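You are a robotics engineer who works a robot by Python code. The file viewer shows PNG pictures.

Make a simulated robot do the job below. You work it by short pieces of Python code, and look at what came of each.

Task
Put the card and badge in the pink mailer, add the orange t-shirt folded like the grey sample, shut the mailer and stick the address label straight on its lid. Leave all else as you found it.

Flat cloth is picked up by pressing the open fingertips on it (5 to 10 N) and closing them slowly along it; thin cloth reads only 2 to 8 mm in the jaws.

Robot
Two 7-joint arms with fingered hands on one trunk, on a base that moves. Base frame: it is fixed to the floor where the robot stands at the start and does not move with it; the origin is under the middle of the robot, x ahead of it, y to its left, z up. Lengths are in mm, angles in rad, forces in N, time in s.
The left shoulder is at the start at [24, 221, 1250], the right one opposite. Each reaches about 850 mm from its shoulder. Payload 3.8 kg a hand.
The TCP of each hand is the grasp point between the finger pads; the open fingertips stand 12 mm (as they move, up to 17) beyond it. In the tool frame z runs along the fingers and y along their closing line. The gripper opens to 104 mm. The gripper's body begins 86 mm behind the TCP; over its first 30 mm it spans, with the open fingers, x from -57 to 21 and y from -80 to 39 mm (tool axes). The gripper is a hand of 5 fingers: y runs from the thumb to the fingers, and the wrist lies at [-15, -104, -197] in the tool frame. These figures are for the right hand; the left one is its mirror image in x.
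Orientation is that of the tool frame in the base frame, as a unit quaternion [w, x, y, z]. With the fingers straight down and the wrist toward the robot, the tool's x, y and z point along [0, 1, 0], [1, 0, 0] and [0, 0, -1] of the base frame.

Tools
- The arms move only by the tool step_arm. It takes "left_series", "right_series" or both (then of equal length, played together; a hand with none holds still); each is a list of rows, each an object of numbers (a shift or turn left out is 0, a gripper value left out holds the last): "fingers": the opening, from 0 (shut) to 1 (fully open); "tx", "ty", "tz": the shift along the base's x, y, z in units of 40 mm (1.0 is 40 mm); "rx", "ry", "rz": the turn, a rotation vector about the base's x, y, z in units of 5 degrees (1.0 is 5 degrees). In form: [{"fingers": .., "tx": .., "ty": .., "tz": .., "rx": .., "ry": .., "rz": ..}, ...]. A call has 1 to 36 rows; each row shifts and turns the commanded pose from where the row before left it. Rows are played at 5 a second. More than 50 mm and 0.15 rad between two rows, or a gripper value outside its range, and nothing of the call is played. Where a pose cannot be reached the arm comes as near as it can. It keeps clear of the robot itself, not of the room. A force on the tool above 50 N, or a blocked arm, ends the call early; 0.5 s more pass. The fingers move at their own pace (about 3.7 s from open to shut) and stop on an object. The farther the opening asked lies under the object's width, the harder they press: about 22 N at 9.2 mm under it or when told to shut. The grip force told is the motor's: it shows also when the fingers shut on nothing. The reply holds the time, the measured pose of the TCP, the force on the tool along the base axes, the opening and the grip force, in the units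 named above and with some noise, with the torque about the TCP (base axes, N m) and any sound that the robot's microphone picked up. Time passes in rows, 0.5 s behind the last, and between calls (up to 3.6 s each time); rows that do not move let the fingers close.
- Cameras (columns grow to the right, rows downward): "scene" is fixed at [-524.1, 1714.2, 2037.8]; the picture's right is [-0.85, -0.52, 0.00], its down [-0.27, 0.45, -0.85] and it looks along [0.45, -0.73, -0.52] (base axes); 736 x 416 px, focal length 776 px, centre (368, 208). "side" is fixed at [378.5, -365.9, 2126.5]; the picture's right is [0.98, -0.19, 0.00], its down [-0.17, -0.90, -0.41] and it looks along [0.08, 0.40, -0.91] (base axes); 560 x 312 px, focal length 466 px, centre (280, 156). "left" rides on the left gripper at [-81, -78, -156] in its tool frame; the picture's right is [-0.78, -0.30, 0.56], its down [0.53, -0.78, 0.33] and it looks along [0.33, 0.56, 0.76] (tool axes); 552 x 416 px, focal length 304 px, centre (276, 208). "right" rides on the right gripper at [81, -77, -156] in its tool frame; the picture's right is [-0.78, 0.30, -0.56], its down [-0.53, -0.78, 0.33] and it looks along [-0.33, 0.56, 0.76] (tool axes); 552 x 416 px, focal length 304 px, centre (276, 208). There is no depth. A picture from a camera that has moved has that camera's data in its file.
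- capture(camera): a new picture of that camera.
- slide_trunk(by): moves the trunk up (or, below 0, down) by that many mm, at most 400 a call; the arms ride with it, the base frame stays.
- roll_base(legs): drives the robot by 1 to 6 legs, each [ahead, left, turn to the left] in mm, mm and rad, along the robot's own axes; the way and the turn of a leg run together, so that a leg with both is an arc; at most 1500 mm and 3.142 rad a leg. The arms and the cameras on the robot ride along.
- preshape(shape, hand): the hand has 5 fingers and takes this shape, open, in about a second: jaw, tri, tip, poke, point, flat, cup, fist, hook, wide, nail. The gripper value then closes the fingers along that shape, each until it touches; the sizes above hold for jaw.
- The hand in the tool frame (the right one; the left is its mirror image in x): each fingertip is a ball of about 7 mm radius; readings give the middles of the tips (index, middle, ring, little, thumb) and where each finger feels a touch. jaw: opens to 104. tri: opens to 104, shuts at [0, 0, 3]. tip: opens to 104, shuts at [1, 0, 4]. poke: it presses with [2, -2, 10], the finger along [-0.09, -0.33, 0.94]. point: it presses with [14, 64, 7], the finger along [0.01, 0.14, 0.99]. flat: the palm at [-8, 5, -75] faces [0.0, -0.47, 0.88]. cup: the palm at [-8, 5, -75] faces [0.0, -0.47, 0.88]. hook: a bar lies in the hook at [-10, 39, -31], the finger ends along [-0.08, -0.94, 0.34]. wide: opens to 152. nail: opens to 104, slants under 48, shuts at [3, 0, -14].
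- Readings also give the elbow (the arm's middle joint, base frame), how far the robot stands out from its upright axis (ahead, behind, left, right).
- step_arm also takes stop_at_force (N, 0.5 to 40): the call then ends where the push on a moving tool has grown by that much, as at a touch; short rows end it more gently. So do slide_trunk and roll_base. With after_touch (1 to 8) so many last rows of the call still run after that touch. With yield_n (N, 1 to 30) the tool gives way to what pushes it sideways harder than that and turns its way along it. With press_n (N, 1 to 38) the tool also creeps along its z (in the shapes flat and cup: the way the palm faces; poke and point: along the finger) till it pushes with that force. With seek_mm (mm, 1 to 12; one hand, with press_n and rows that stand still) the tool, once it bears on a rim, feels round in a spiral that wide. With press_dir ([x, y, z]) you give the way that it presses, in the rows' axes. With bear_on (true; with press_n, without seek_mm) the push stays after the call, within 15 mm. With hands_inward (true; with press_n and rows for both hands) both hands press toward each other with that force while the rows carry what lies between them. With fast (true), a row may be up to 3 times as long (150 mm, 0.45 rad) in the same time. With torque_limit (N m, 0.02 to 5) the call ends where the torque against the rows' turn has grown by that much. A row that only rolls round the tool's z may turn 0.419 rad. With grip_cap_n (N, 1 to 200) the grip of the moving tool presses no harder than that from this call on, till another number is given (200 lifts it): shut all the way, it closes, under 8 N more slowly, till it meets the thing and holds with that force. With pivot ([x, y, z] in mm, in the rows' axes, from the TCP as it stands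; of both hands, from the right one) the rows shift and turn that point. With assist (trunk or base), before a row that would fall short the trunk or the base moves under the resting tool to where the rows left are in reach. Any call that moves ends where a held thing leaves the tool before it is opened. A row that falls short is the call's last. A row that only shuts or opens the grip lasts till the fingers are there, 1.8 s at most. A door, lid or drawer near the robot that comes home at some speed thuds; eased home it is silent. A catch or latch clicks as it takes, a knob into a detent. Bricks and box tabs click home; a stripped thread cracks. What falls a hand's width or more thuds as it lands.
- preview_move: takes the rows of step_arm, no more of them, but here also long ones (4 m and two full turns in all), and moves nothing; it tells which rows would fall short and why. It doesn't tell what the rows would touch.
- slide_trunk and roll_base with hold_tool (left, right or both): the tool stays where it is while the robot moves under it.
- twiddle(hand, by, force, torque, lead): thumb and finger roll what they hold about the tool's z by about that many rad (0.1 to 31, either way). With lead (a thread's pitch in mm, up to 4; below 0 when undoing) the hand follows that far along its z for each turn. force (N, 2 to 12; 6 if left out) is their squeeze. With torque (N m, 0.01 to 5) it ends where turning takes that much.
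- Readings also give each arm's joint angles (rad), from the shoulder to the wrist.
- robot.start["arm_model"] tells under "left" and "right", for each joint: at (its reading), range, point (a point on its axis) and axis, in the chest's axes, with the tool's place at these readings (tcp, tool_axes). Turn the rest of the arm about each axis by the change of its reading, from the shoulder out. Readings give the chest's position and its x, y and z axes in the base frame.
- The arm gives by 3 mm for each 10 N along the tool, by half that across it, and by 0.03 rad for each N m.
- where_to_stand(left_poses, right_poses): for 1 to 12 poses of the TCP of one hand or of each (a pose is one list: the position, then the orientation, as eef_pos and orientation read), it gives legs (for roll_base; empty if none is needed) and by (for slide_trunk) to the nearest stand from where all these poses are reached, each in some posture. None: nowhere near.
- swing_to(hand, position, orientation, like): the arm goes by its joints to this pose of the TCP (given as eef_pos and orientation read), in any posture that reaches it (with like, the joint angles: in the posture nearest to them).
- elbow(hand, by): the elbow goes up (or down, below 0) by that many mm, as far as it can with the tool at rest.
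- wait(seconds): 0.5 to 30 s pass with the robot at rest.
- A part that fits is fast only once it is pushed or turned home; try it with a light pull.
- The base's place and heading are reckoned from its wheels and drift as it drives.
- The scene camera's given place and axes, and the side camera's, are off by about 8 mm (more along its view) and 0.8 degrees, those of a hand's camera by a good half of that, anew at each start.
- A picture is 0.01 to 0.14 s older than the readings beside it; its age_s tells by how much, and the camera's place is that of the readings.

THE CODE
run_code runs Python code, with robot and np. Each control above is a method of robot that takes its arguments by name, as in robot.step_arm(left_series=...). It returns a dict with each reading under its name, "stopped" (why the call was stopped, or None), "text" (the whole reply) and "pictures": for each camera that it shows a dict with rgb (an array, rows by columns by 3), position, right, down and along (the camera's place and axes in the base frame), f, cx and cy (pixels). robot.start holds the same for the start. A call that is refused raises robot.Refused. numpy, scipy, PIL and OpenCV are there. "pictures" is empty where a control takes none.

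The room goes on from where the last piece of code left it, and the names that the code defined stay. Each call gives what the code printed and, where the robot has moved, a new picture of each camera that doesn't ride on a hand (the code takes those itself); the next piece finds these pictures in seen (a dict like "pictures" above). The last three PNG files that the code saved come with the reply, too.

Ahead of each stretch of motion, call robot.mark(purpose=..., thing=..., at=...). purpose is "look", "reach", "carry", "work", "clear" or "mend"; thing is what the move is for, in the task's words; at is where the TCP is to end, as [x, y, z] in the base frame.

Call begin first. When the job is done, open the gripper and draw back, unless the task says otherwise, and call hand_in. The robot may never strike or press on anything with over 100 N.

Request:
begin()

```text
The code runs in /workdir/runs/start0.
t: 0.0
left_eef_pos: [314.7, 436.3, 1060.3]
left_orientation: [-0.001, 0.706, 0.708, 0.002]
left_wrist_force: [0.0, 0.0, 0.0]
left_moment: [0.0, 0.0, 0.0]
left_grip_width: 103.6
left_finger_force: 0.0
left_shape: jaw
left_fingertips: [[-4.8, 57.7, 3.6], [11.1, 58.9, 4.2], [27.9, 60.5, 0.1], [43.4, 56.9, -19.1], [0.8, -59.3, 1.4]]
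left_joint angles: [-0.325, 0.661, 0.927, 2.353, 1.07, -1.681, -0.014]
left_elbow: [-38.0, 419.0, 1043.0]
right_eef_pos: [485.6, -344.5, 1054.0]
right_orientation: [-0.002, 0.704, 0.71, -0.001]
right_wrist_force: [0.0, 0.0, 0.0]
right_moment: [0.0, 0.0, 0.0]
right_grip_width: 103.6
right_finger_force: 0.0
right_shape: jaw
right_fingertips: [[5.3, 57.6, 3.2], [-11.1, 58.1, 3.8], [-28.2, 58.4, 0.2], [-42.8, 56.7, -19.0], [0.3, -58.8, 2.5]]
right_joint angles: [0.377, 0.888, -0.002, 2.007, 0.838, -1.541, 0.33]
right_elbow: [112.1, -447.9, 1085.0]
trunk travel left (down, up): [-323.0, 134.0]
robot x, y, heading: [-0.6, -1.1, 0.0]
stands out: [560.0, 320.0, 500.0, 520.0]
chest position: [-15.7, -0.1, 1251.7]
chest axes: [[0.9988, 0.0, -0.0487], [0.0, 1.0, 0.0], [0.0487, 0.0, 0.9988]]
at 0 s; pictures: scene, side
```

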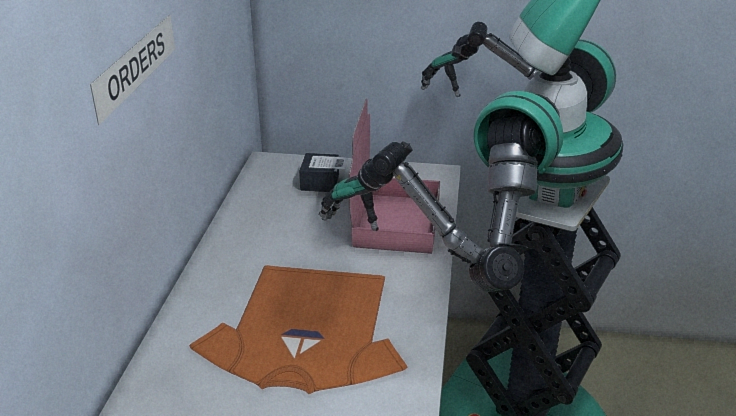

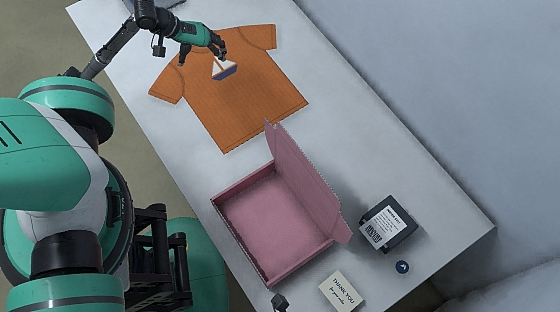

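```python
import numpy as np, cv2
from PIL import Image
print(robot.start.keys())
print(robot.start['arm_model'])
P={}
for c in ['scene','side','left','right']:
    r=robot.capture(camera=c)
    p=r['pictures'][c]
    P[c]=p
    print(c,{k:v for k,v in p.items() if k!='rgb'})
def save(rgb,name,s=2,box=None):
    im=Image.fromarray(np.asarray(rgb).astype(np.uint8))
    if box: im=im.crop(box)
    im=im.resize((int(im.width*s),int(im.height*s)),Image.LANCZOS)
    im.save(name)
save(P['side']['rgb'],'side0.png',3)
save(P['left']['rgb'],'left0.png',2)
save(P['right']['rgb'],'right0.png',2)
```

```text
dict_keys(['stopped', 'text', 't', 'left_eef_pos', 'left_orientation', 'left_wrist_force', 'left_moment', 'left_grip_width', 'left_finger_force', 'left_shape', 'left_fingertips', 'left_joint angles', 'left_elbow', 'right_eef_pos', 'right_orientation', 'right_wrist_force', 'right_moment', 'right_grip_width', 'right_finger_force', 'right_shape', 'right_fingertips', 'right_joint angles', 'right_elbow', 'trunk travel left (down, up)', 'robot x, y, heading', 'stands out', 'chest position', 'chest axes', 'pictures', 'arm_model'])
{'left': {'at': [-0.32411, 0.66218, 0.9266, 2.3527, 1.07006, -1.68075, -0.01466], 'range': [[-1.15192, 2.96706], [-0.40143, 2.56563], [-2.56563, 2.56563], [0.03491, 2.51327], [-2.86234, 2.86234], [-2.00713, 2.00713], [-3.00197, 3.00197]], 'point': [[39.9, 152.1, 0.3], [39.9, 221.1, 0.3], [17.9, 275.0, -65.2], [-12.0, 419.3, -209.9], [70.5, 446.8, -144.1], [224.8, 450.0, 16.9], [260.1, 450.3, -25.3]], 'axis': [[0.0, -1.0, 0.0], [0.948, 0.0, -0.3183], [0.251, -0.6149, 0.7476], [0.6405, -0.4736, -0.6045], [-0.6919, -0.0142, -0.7219], [0.0151, -0.9999, 0.0052], [-0.6416, -0.0057, 0.767]], 'slides': [False, False, False, False, False, False, False], 'tcp': [339.2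, 436.2, -174.9], 'tool_axes': [[-0.0038, 1.0, 0.0042], [0.9987, 0.0036, 0.0508], [0.0508, 0.0044, -0.9987]]}, 'right': {'at': [0.37786, 0.8889, -0.0014, 2.00695, 0.83741, -1.54182, 0.32987], 'range': [[-1.15192, 2.96706], [-0.40143, 2.56563], [-2.56563, 2.56563], [0.03491, 2.51327], [-2.86234, 2.86234], [-2.00713, 2.00713], [-3.00197, 3.00197]], 'point': [[39.9, -152.1, 0.3], [39.9, -221.1, 0.2], [60.2, -289.1, -51.1], [135.3, -447.8, -159.9], [231.3, -434.1, -110.1], [397.3, -360.8, 19.5], [432.4, -360.4, -22.9]], 'axis': [[0.0, -1.0, 0.0], [-0.9294, 0.0, -0.369], [0.2325, -0.7764, -0.5858], [-0.2851, -0.6303, 0.7222], [0.7446, 0.3288, 0.5809], [0.2576, -0.9444, 0.2044], [0.6371, 0.007, -0.7707]], 'slides': [False, False, False, False, False, False, False], 'tcp': [510.4, -344.4, -172.8], 'tool_axes': [[-0.0084, 1.0, 0.0021], [0.999, 0.0083, 0.045], [0.045, 0.0025, -0.999]]}}
scene {'position': array([-524.1, 1714.2, 2037.8]), 'right': array([-0.8518, -0.5239,  0.    ]), 'down': array([-0.2745,  0.4463, -0.8518]), 'along': array([ 0.4462, -0.7255, -0.5239]), 'f': 776.3, 'cx': 368.0, 'cy': 208.0, 'age_s': 0.12}
side {'position': array([ 378.5, -365.9, 2126.5]), 'right': array([ 0.9823, -0.1871,  0.    ]), 'down': array([-0.1709, -0.8973, -0.407 ]), 'along': array([ 0.0761,  0.3998, -0.9134]), 'f': 466.0, 'cx': 280.0, 'cy': 156.0, 'age_s': 0.119}
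left {'position': array([ 235.9,  353. , 1216.5]), 'right': array([-0.2924, -0.7747, -0.5607]), 'down': array([-0.7781,  0.5336, -0.3315]), 'along': array([ 0.556 ,  0.3394, -0.7588]), 'f': 303.5, 'cx': 276.0, 'cy': 208.0, 'age_s': 0.122}
right {'position': array([ 408.1, -265.3, 1209.5]), 'right': array([ 0.3046, -0.7751,  0.5536]), 'down': array([-0.7737, -0.5404, -0.3307]), 'along': array([ 0.5555, -0.3275, -0.7643]), 'f': 303.5, 'cx': 276.0, 'cy': 208.0, 'age_s': 0.118}
at 0 s; pictures: side0.png, left0.png, right0.png
```

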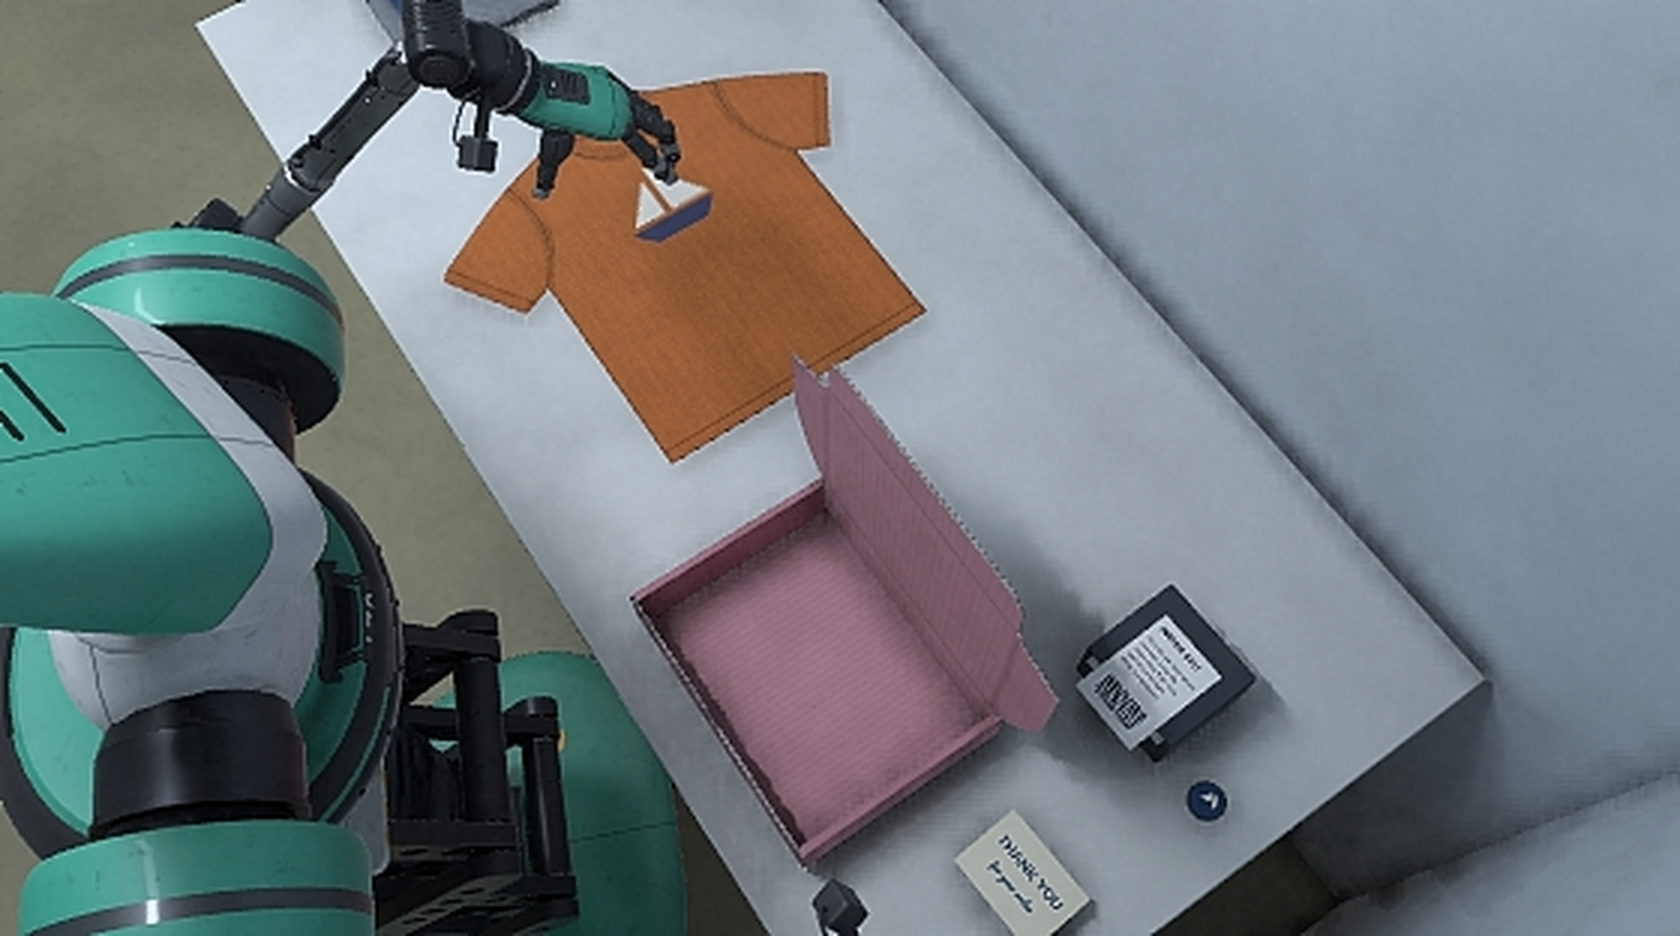

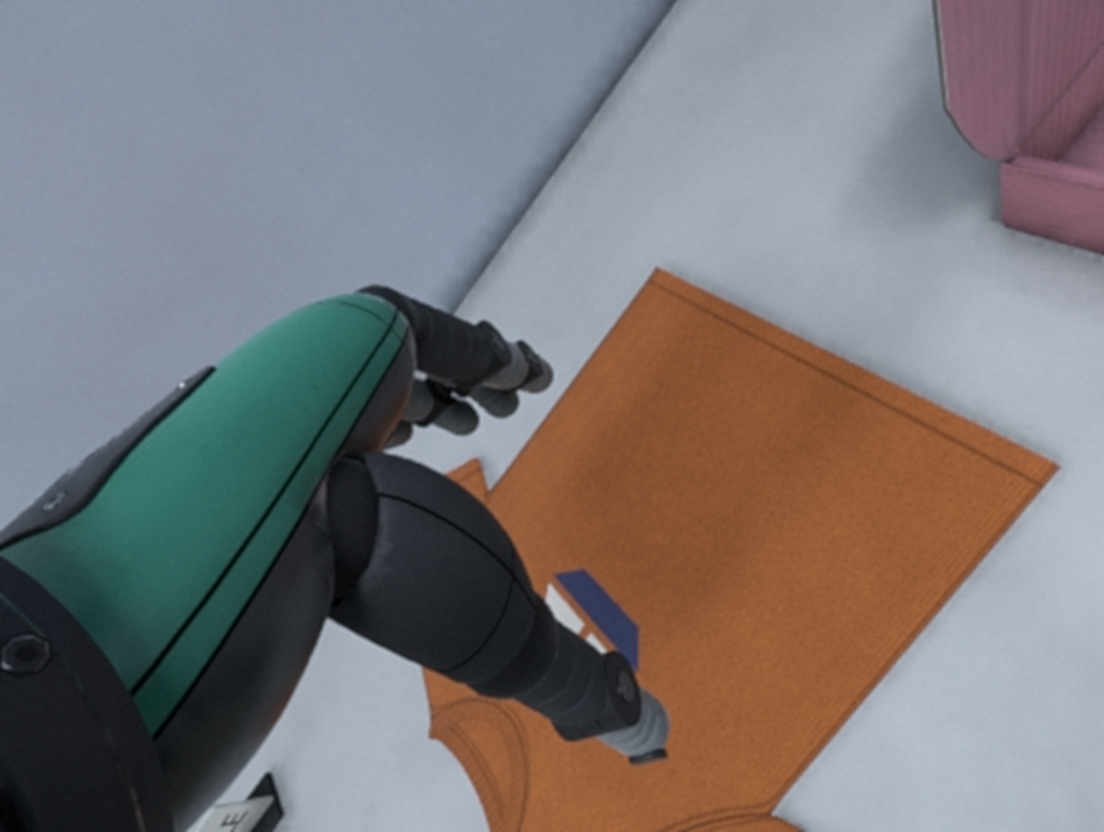

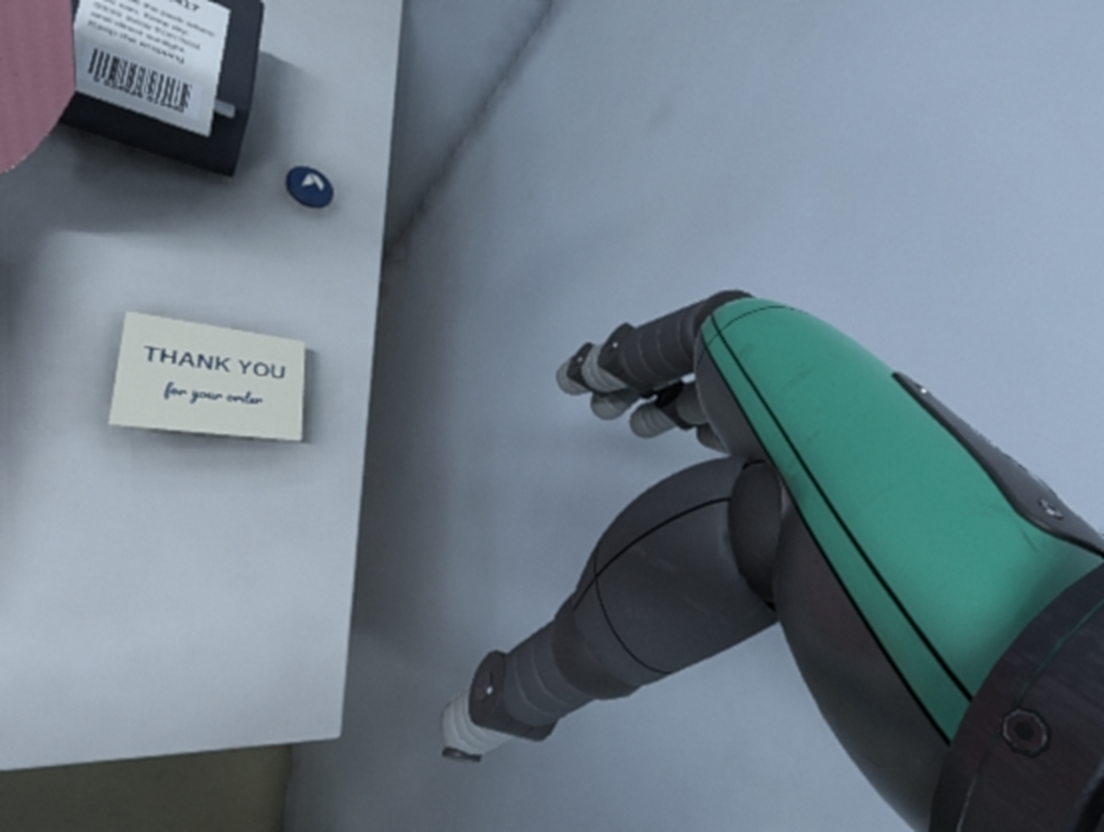

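```python
def avg(c,n=6):
    ims=[]
    for i in range(n):
        p=robot.capture(camera=c)['pictures'][c]; ims.append(p['rgb'].astype(float))
    p=dict(p); p['rgb']=np.clip(np.mean(ims,0),0,255).astype(np.uint8); return p
for c in P: P[c]=avg(c)
P0=dict(P)
save(P['scene']['rgb'],'scene0.png',3.5,box=(90,80,520,416))
save(P['scene']['rgb'],'scene0b.png',8,box=(285,90,475,270))
save(P['side']['rgb'],'side0b.png',7,box=(195,105,435,312))
```

```text
at 0 s; pictures: scene0.png, scene0b.png, side0b.png
```

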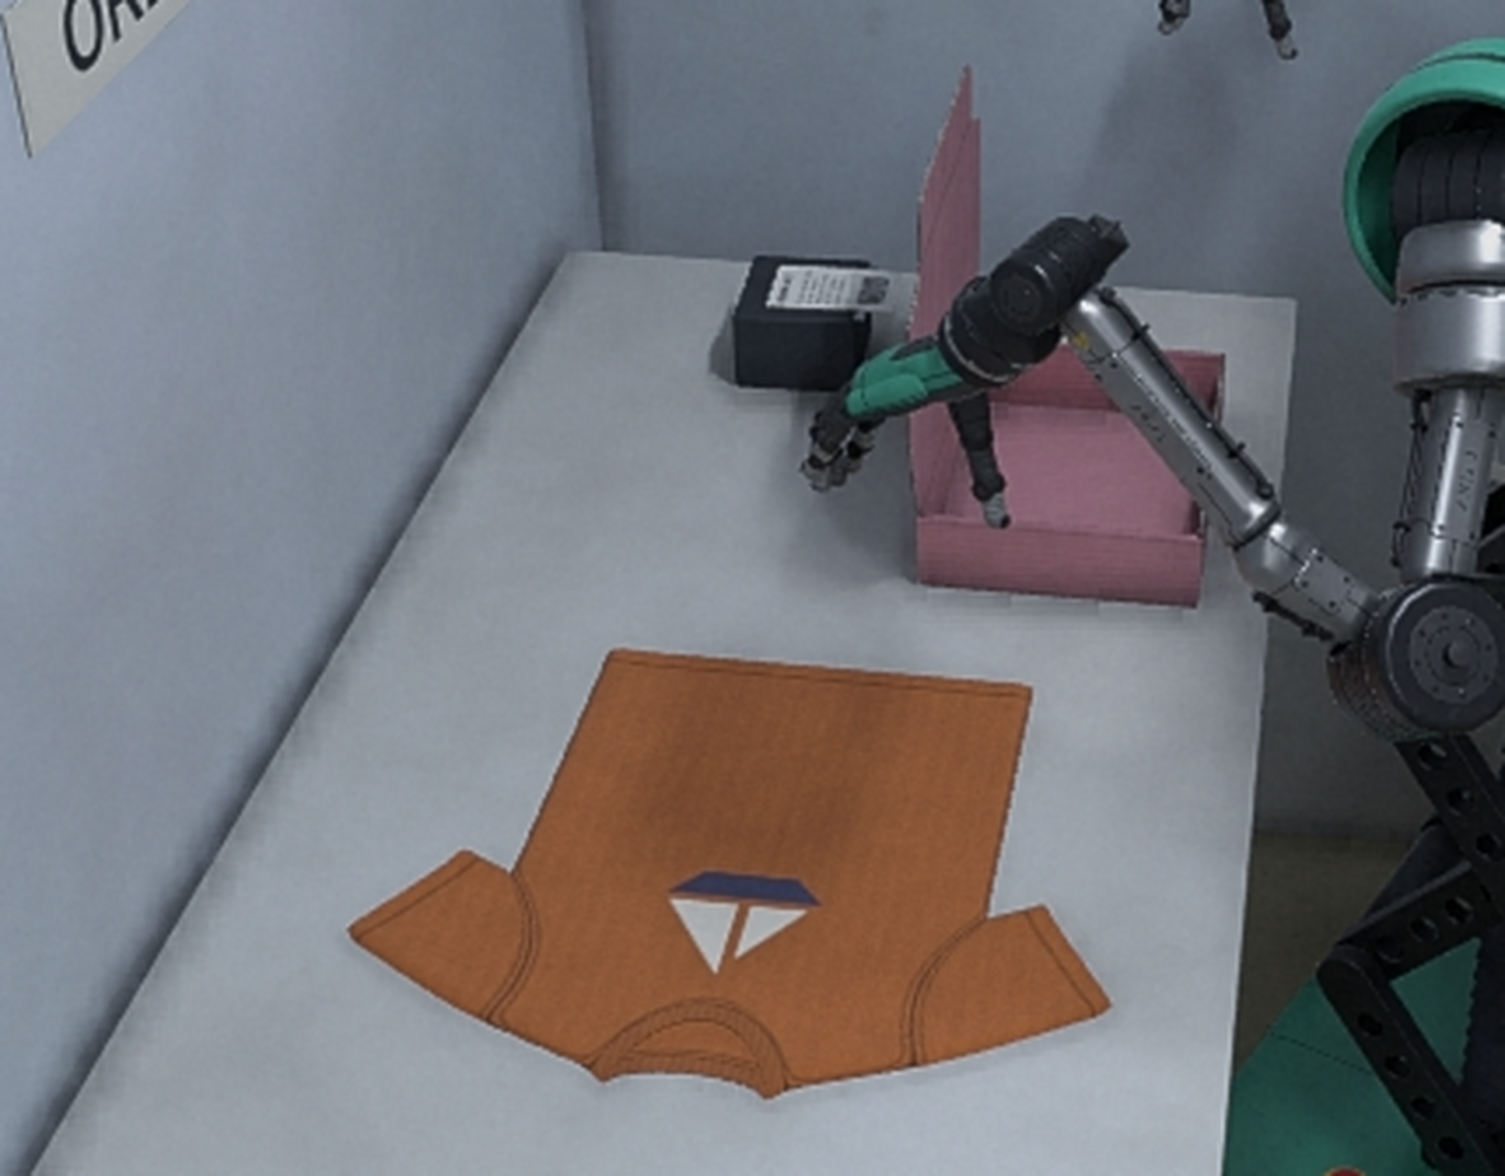

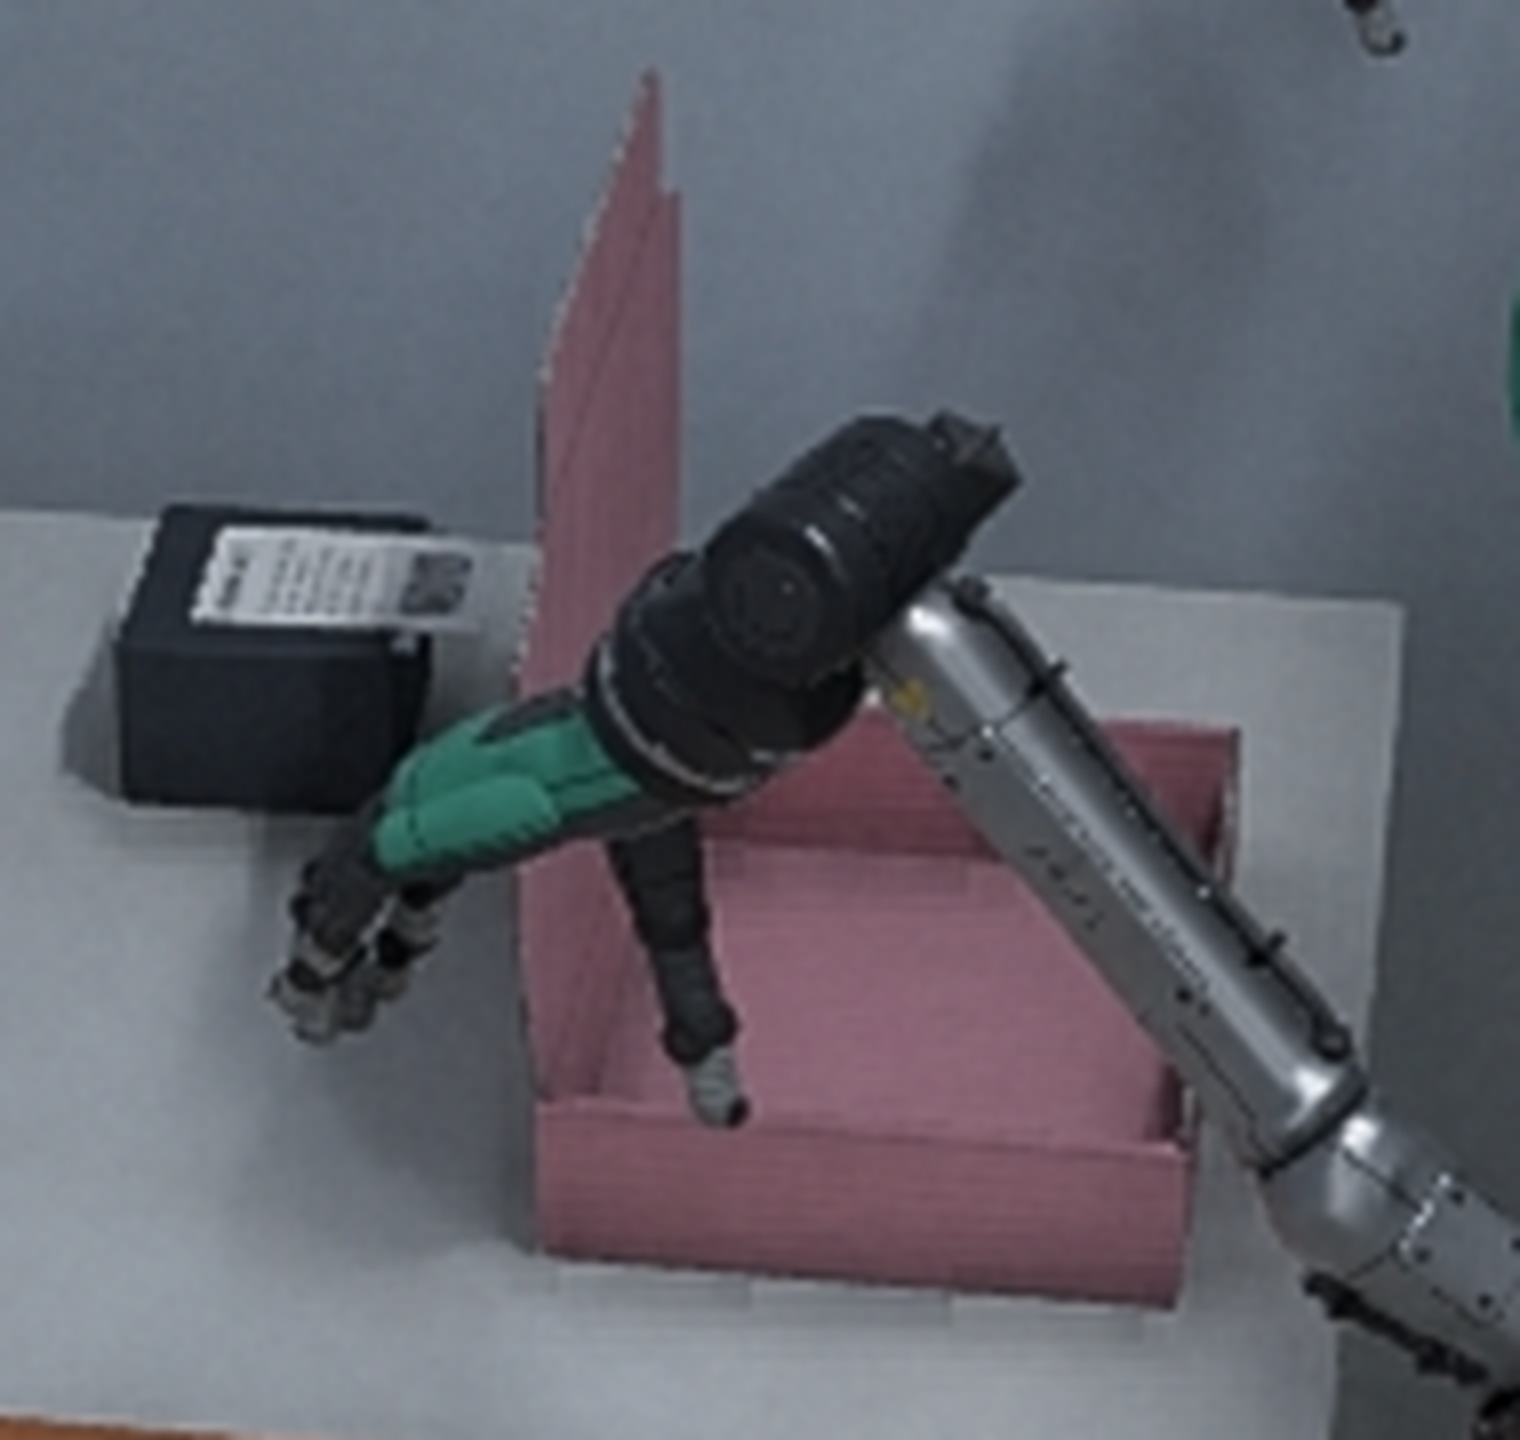

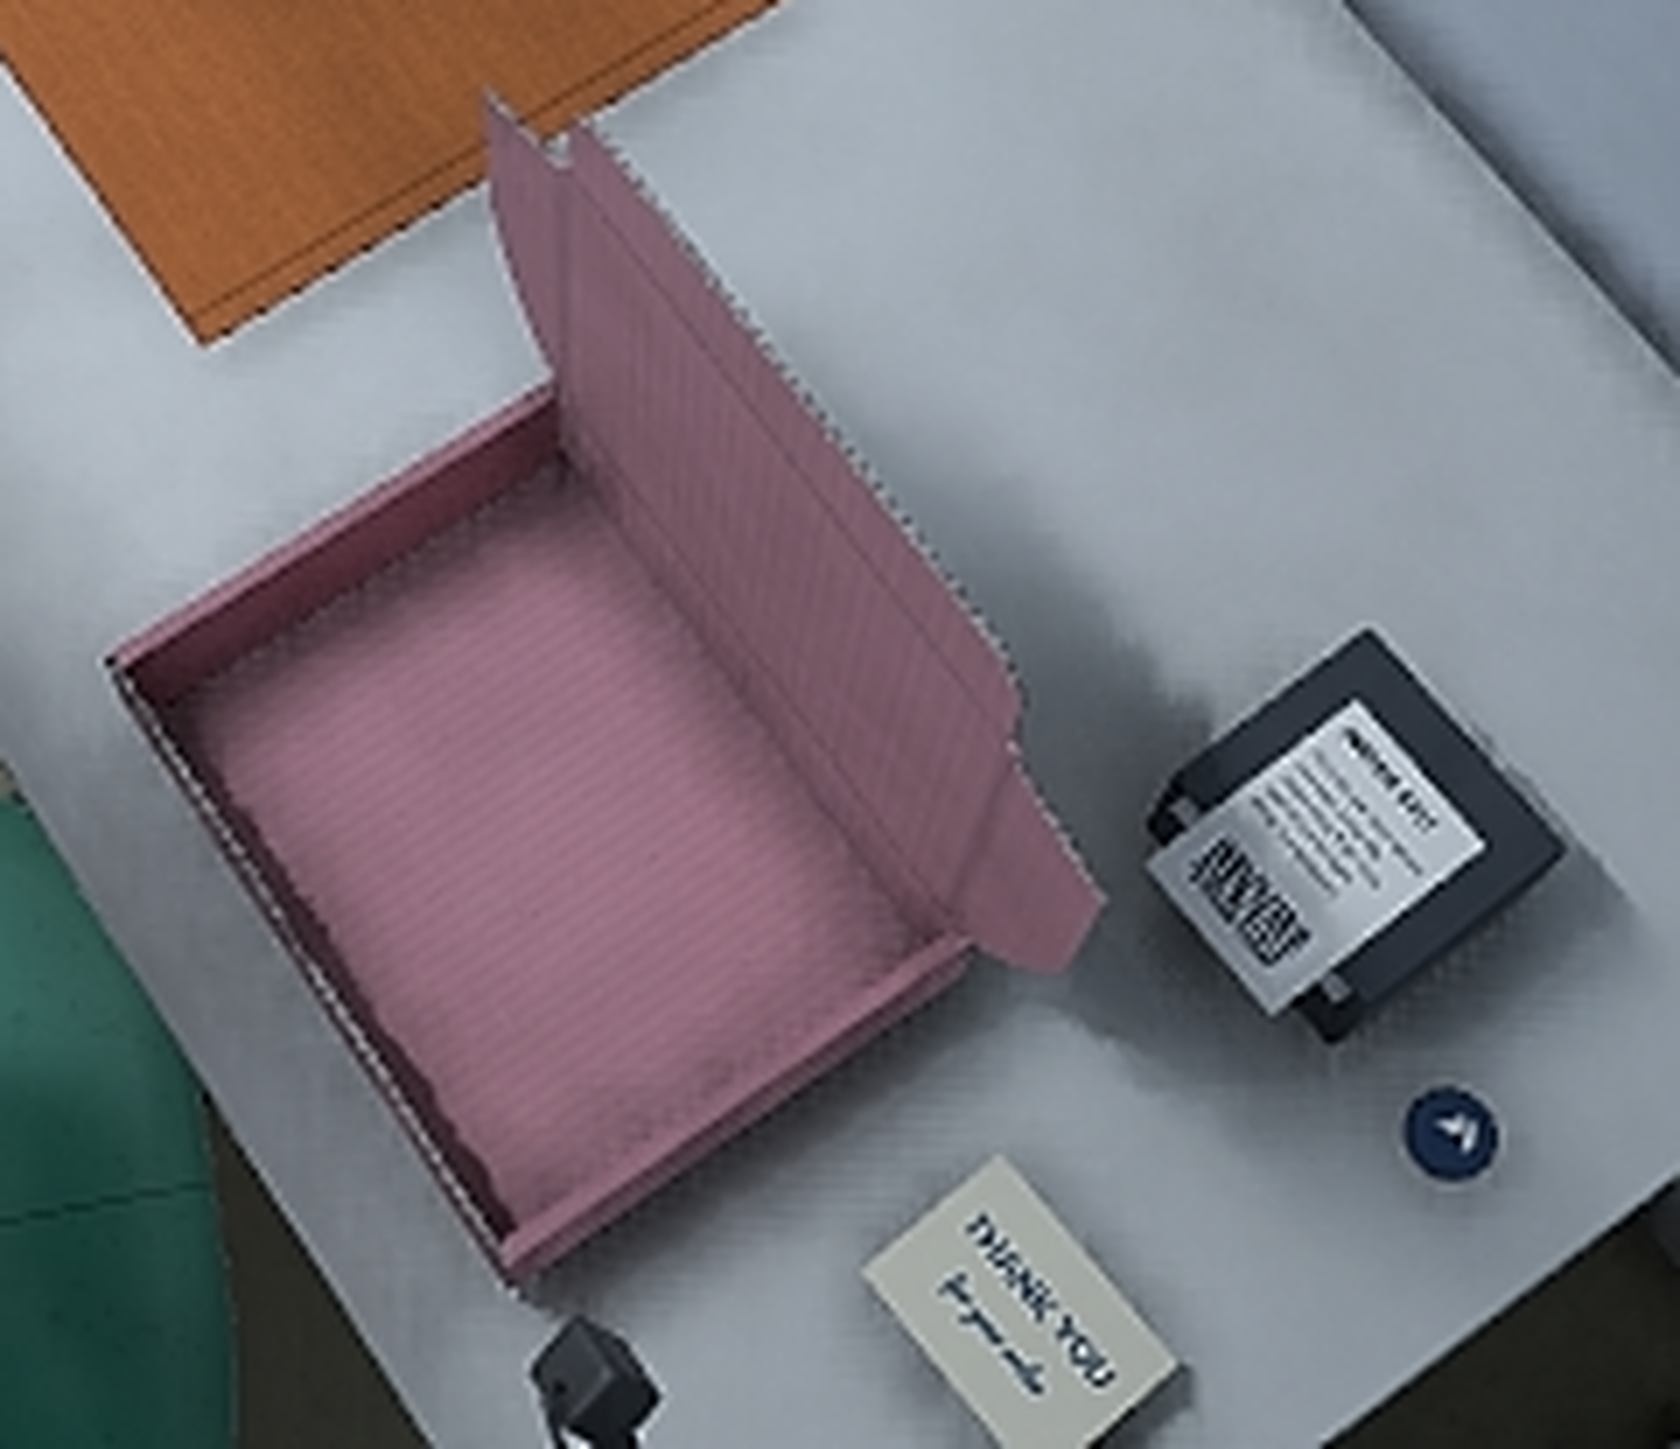

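```python
np.set_printoptions(precision=1,suppress=True,linewidth=160)
def ray(p,uv):
    d=np.array(p['along'])+np.array(p['right'])*(uv[0]-p['cx'])/p['f']+np.array(p['down'])*(uv[1]-p['cy'])/p['f']
    return np.array(p['position'],float),d/np.linalg.norm(d)
def hit(p,uv,z):
    o,d=ray(p,uv); return o+d*(z-o[2])/d[2]
def proj(p,X):
    v=np.array(X,float)-p['position']; z=v@p['along']
    return np.array([p['cx']+p['f']*(v@p['right'])/z,p['cy']+p['f']*(v@p['down'])/z])
def tri(*obs):
    A=np.zeros((3,3));b=np.zeros(3);R=[]
    for p,uv in obs:
        o,d=ray(p,uv);M=np.eye(3)-np.outer(d,d);A+=M;b+=M@o;R.append((o,M))
    X=np.linalg.solve(A,b)
    return X,np.array([np.linalg.norm(M@(X-o)) for o,M in R])
sc=lambda u,v:(P0['scene'],(90+u/3.5,80+v/3.5))
scb=lambda u,v:(P0['scene'],(285+u/8,90+v/8))
sd=lambda u,v:(P0['side'],(u/3,v/3))
sdb=lambda u,v:(P0['side'],(195+u/7,105+v/7))
lf=lambda u,v:(P0['left'],(u/2,v/2))
rt=lambda u,v:(P0['right'],(u/2,v/2))
print('hem near',tri(sc(1032,688),sd(672,463),lf(1060,466)))
print('hem far',tri(sc(612,649),sd(927,311),lf(657,267)))
print('armpit near',tri(sc(988,915),sd(551,290),lf(775,812)))
print('armpit far',tri(sc(514,872),sd(799,152),lf(490,492)))
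print('slv near low',tri(sc(1045,905),sd(527,314)))
print('slv near top',tri(sc(1112,1006),sd(444,277)))
print('slv far low',tri(sc(466,850),sd(830,147),lf(478,457)))
print('slv far top',tri(sc(347,932),sd(826,72)))
print('table far right',tri(sc(568,252),sd(1484,682)))
print('table near right',tri(sc(1296,299),rt(341,738)))
print('badge',tri(sdb(1451,1133),rt(310,187)))
print('card',tri(sdb(1001,1153),rt(127,312)),tri(sdb(861,1271),rt(109,424)),tri(sdb(1178,1365),rt(304,342)))
print('box near left top',tri(scb(1190,1148),sdb(108,660)))
print('box near right top',tri(scb(1240,729),sdb(512,1283)))
print('box far left top',tri(scb(538,1103),sdb(555,380),lf(1003,163)))
print('label near right',tri(scb(490,540),sdb(1272,1016),rt(209,135)))
print('label near left',tri(scb(480,631),sdb(1146,861)))
print('label far left',tri(scb(192,621),sdb(1357,700)))
print('label far right',tri(scb(222,527),sdb(1485,846),rt(229,10)))
```

```text
hem near (array([318.6, 260.2, 787.3]), array([1.6, 1.4, 2.8]))
hem far (array([620.6, 391. , 789. ]), array([1.8, 3. , 3. ]))
armpit near (array([213.9, 497.3, 784.8]), array([1.5, 2.2, 2.9]))
armpit far (array([519.4, 631.8, 784.3]), array([0.7, 3.2, 3. ]))
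slv near low (array([184.9, 468. , 786. ]), array([0.8, 0.8]))
slv near top (array([ 97.6, 532. , 786.6]), array([1.8, 1.8]))
slv far low (array([559.1, 632.5, 786.5]), array([3.2, 5.9, 3.3]))
slv far top (array([573.9, 739.3, 784.1]), array([2.9, 2.9]))
table far right (array([1072.9, -121.9,  787.3]), array([4.6, 4.6]))
table near right (array([ 416.9, -393.9,  797. ]), array([6.2, 6.2]))
badge (array([ 767.6, -178.5,  783.8]), array([5., 5.]))
card (array([ 579.5, -158.7,  817.5]), array([3.8, 3.8])) (array([ 513.7, -194.4,  831.1]), array([3.9, 3.9])) (array([ 632.3, -247.1,  802.7]), array([5.3, 5.3]))
box near left top (array([261.1,  94.2, 853.5]), array([1.9, 1.9]))
box near right top (array([ 380.9, -180.5,  851.1]), array([0.9, 0.9]))
box far left top (array([467.7, 187.7, 851.1]), array([2. , 3. , 4.1]))
label near right (array([ 689.7, -133.7,  865.6]), array([5.1, 4.5, 5.6]))
label near left (array([657.1, -69.5, 866.6]), array([0.4, 0.4]))
label far left (array([759.2, -19.9, 864.5]), array([1.2, 1.2]))
label far right (array([788.9, -84.7, 865.9]), array([3.9, 4.3, 6.4]))
at 0 s; pictures: none, as the robot has not moved
```

```python
save(P0['right']['rgb'],'a.png',7,box=(0,0,210,240))
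save(P0['side']['rgb'],'b.png',8,box=(50,0,230,90))
save(P0['left']['rgb'],'c.png',7,box=(410,0,552,140))
```

```text
at 0 s; pictures: a.png, b.png, c.png
```

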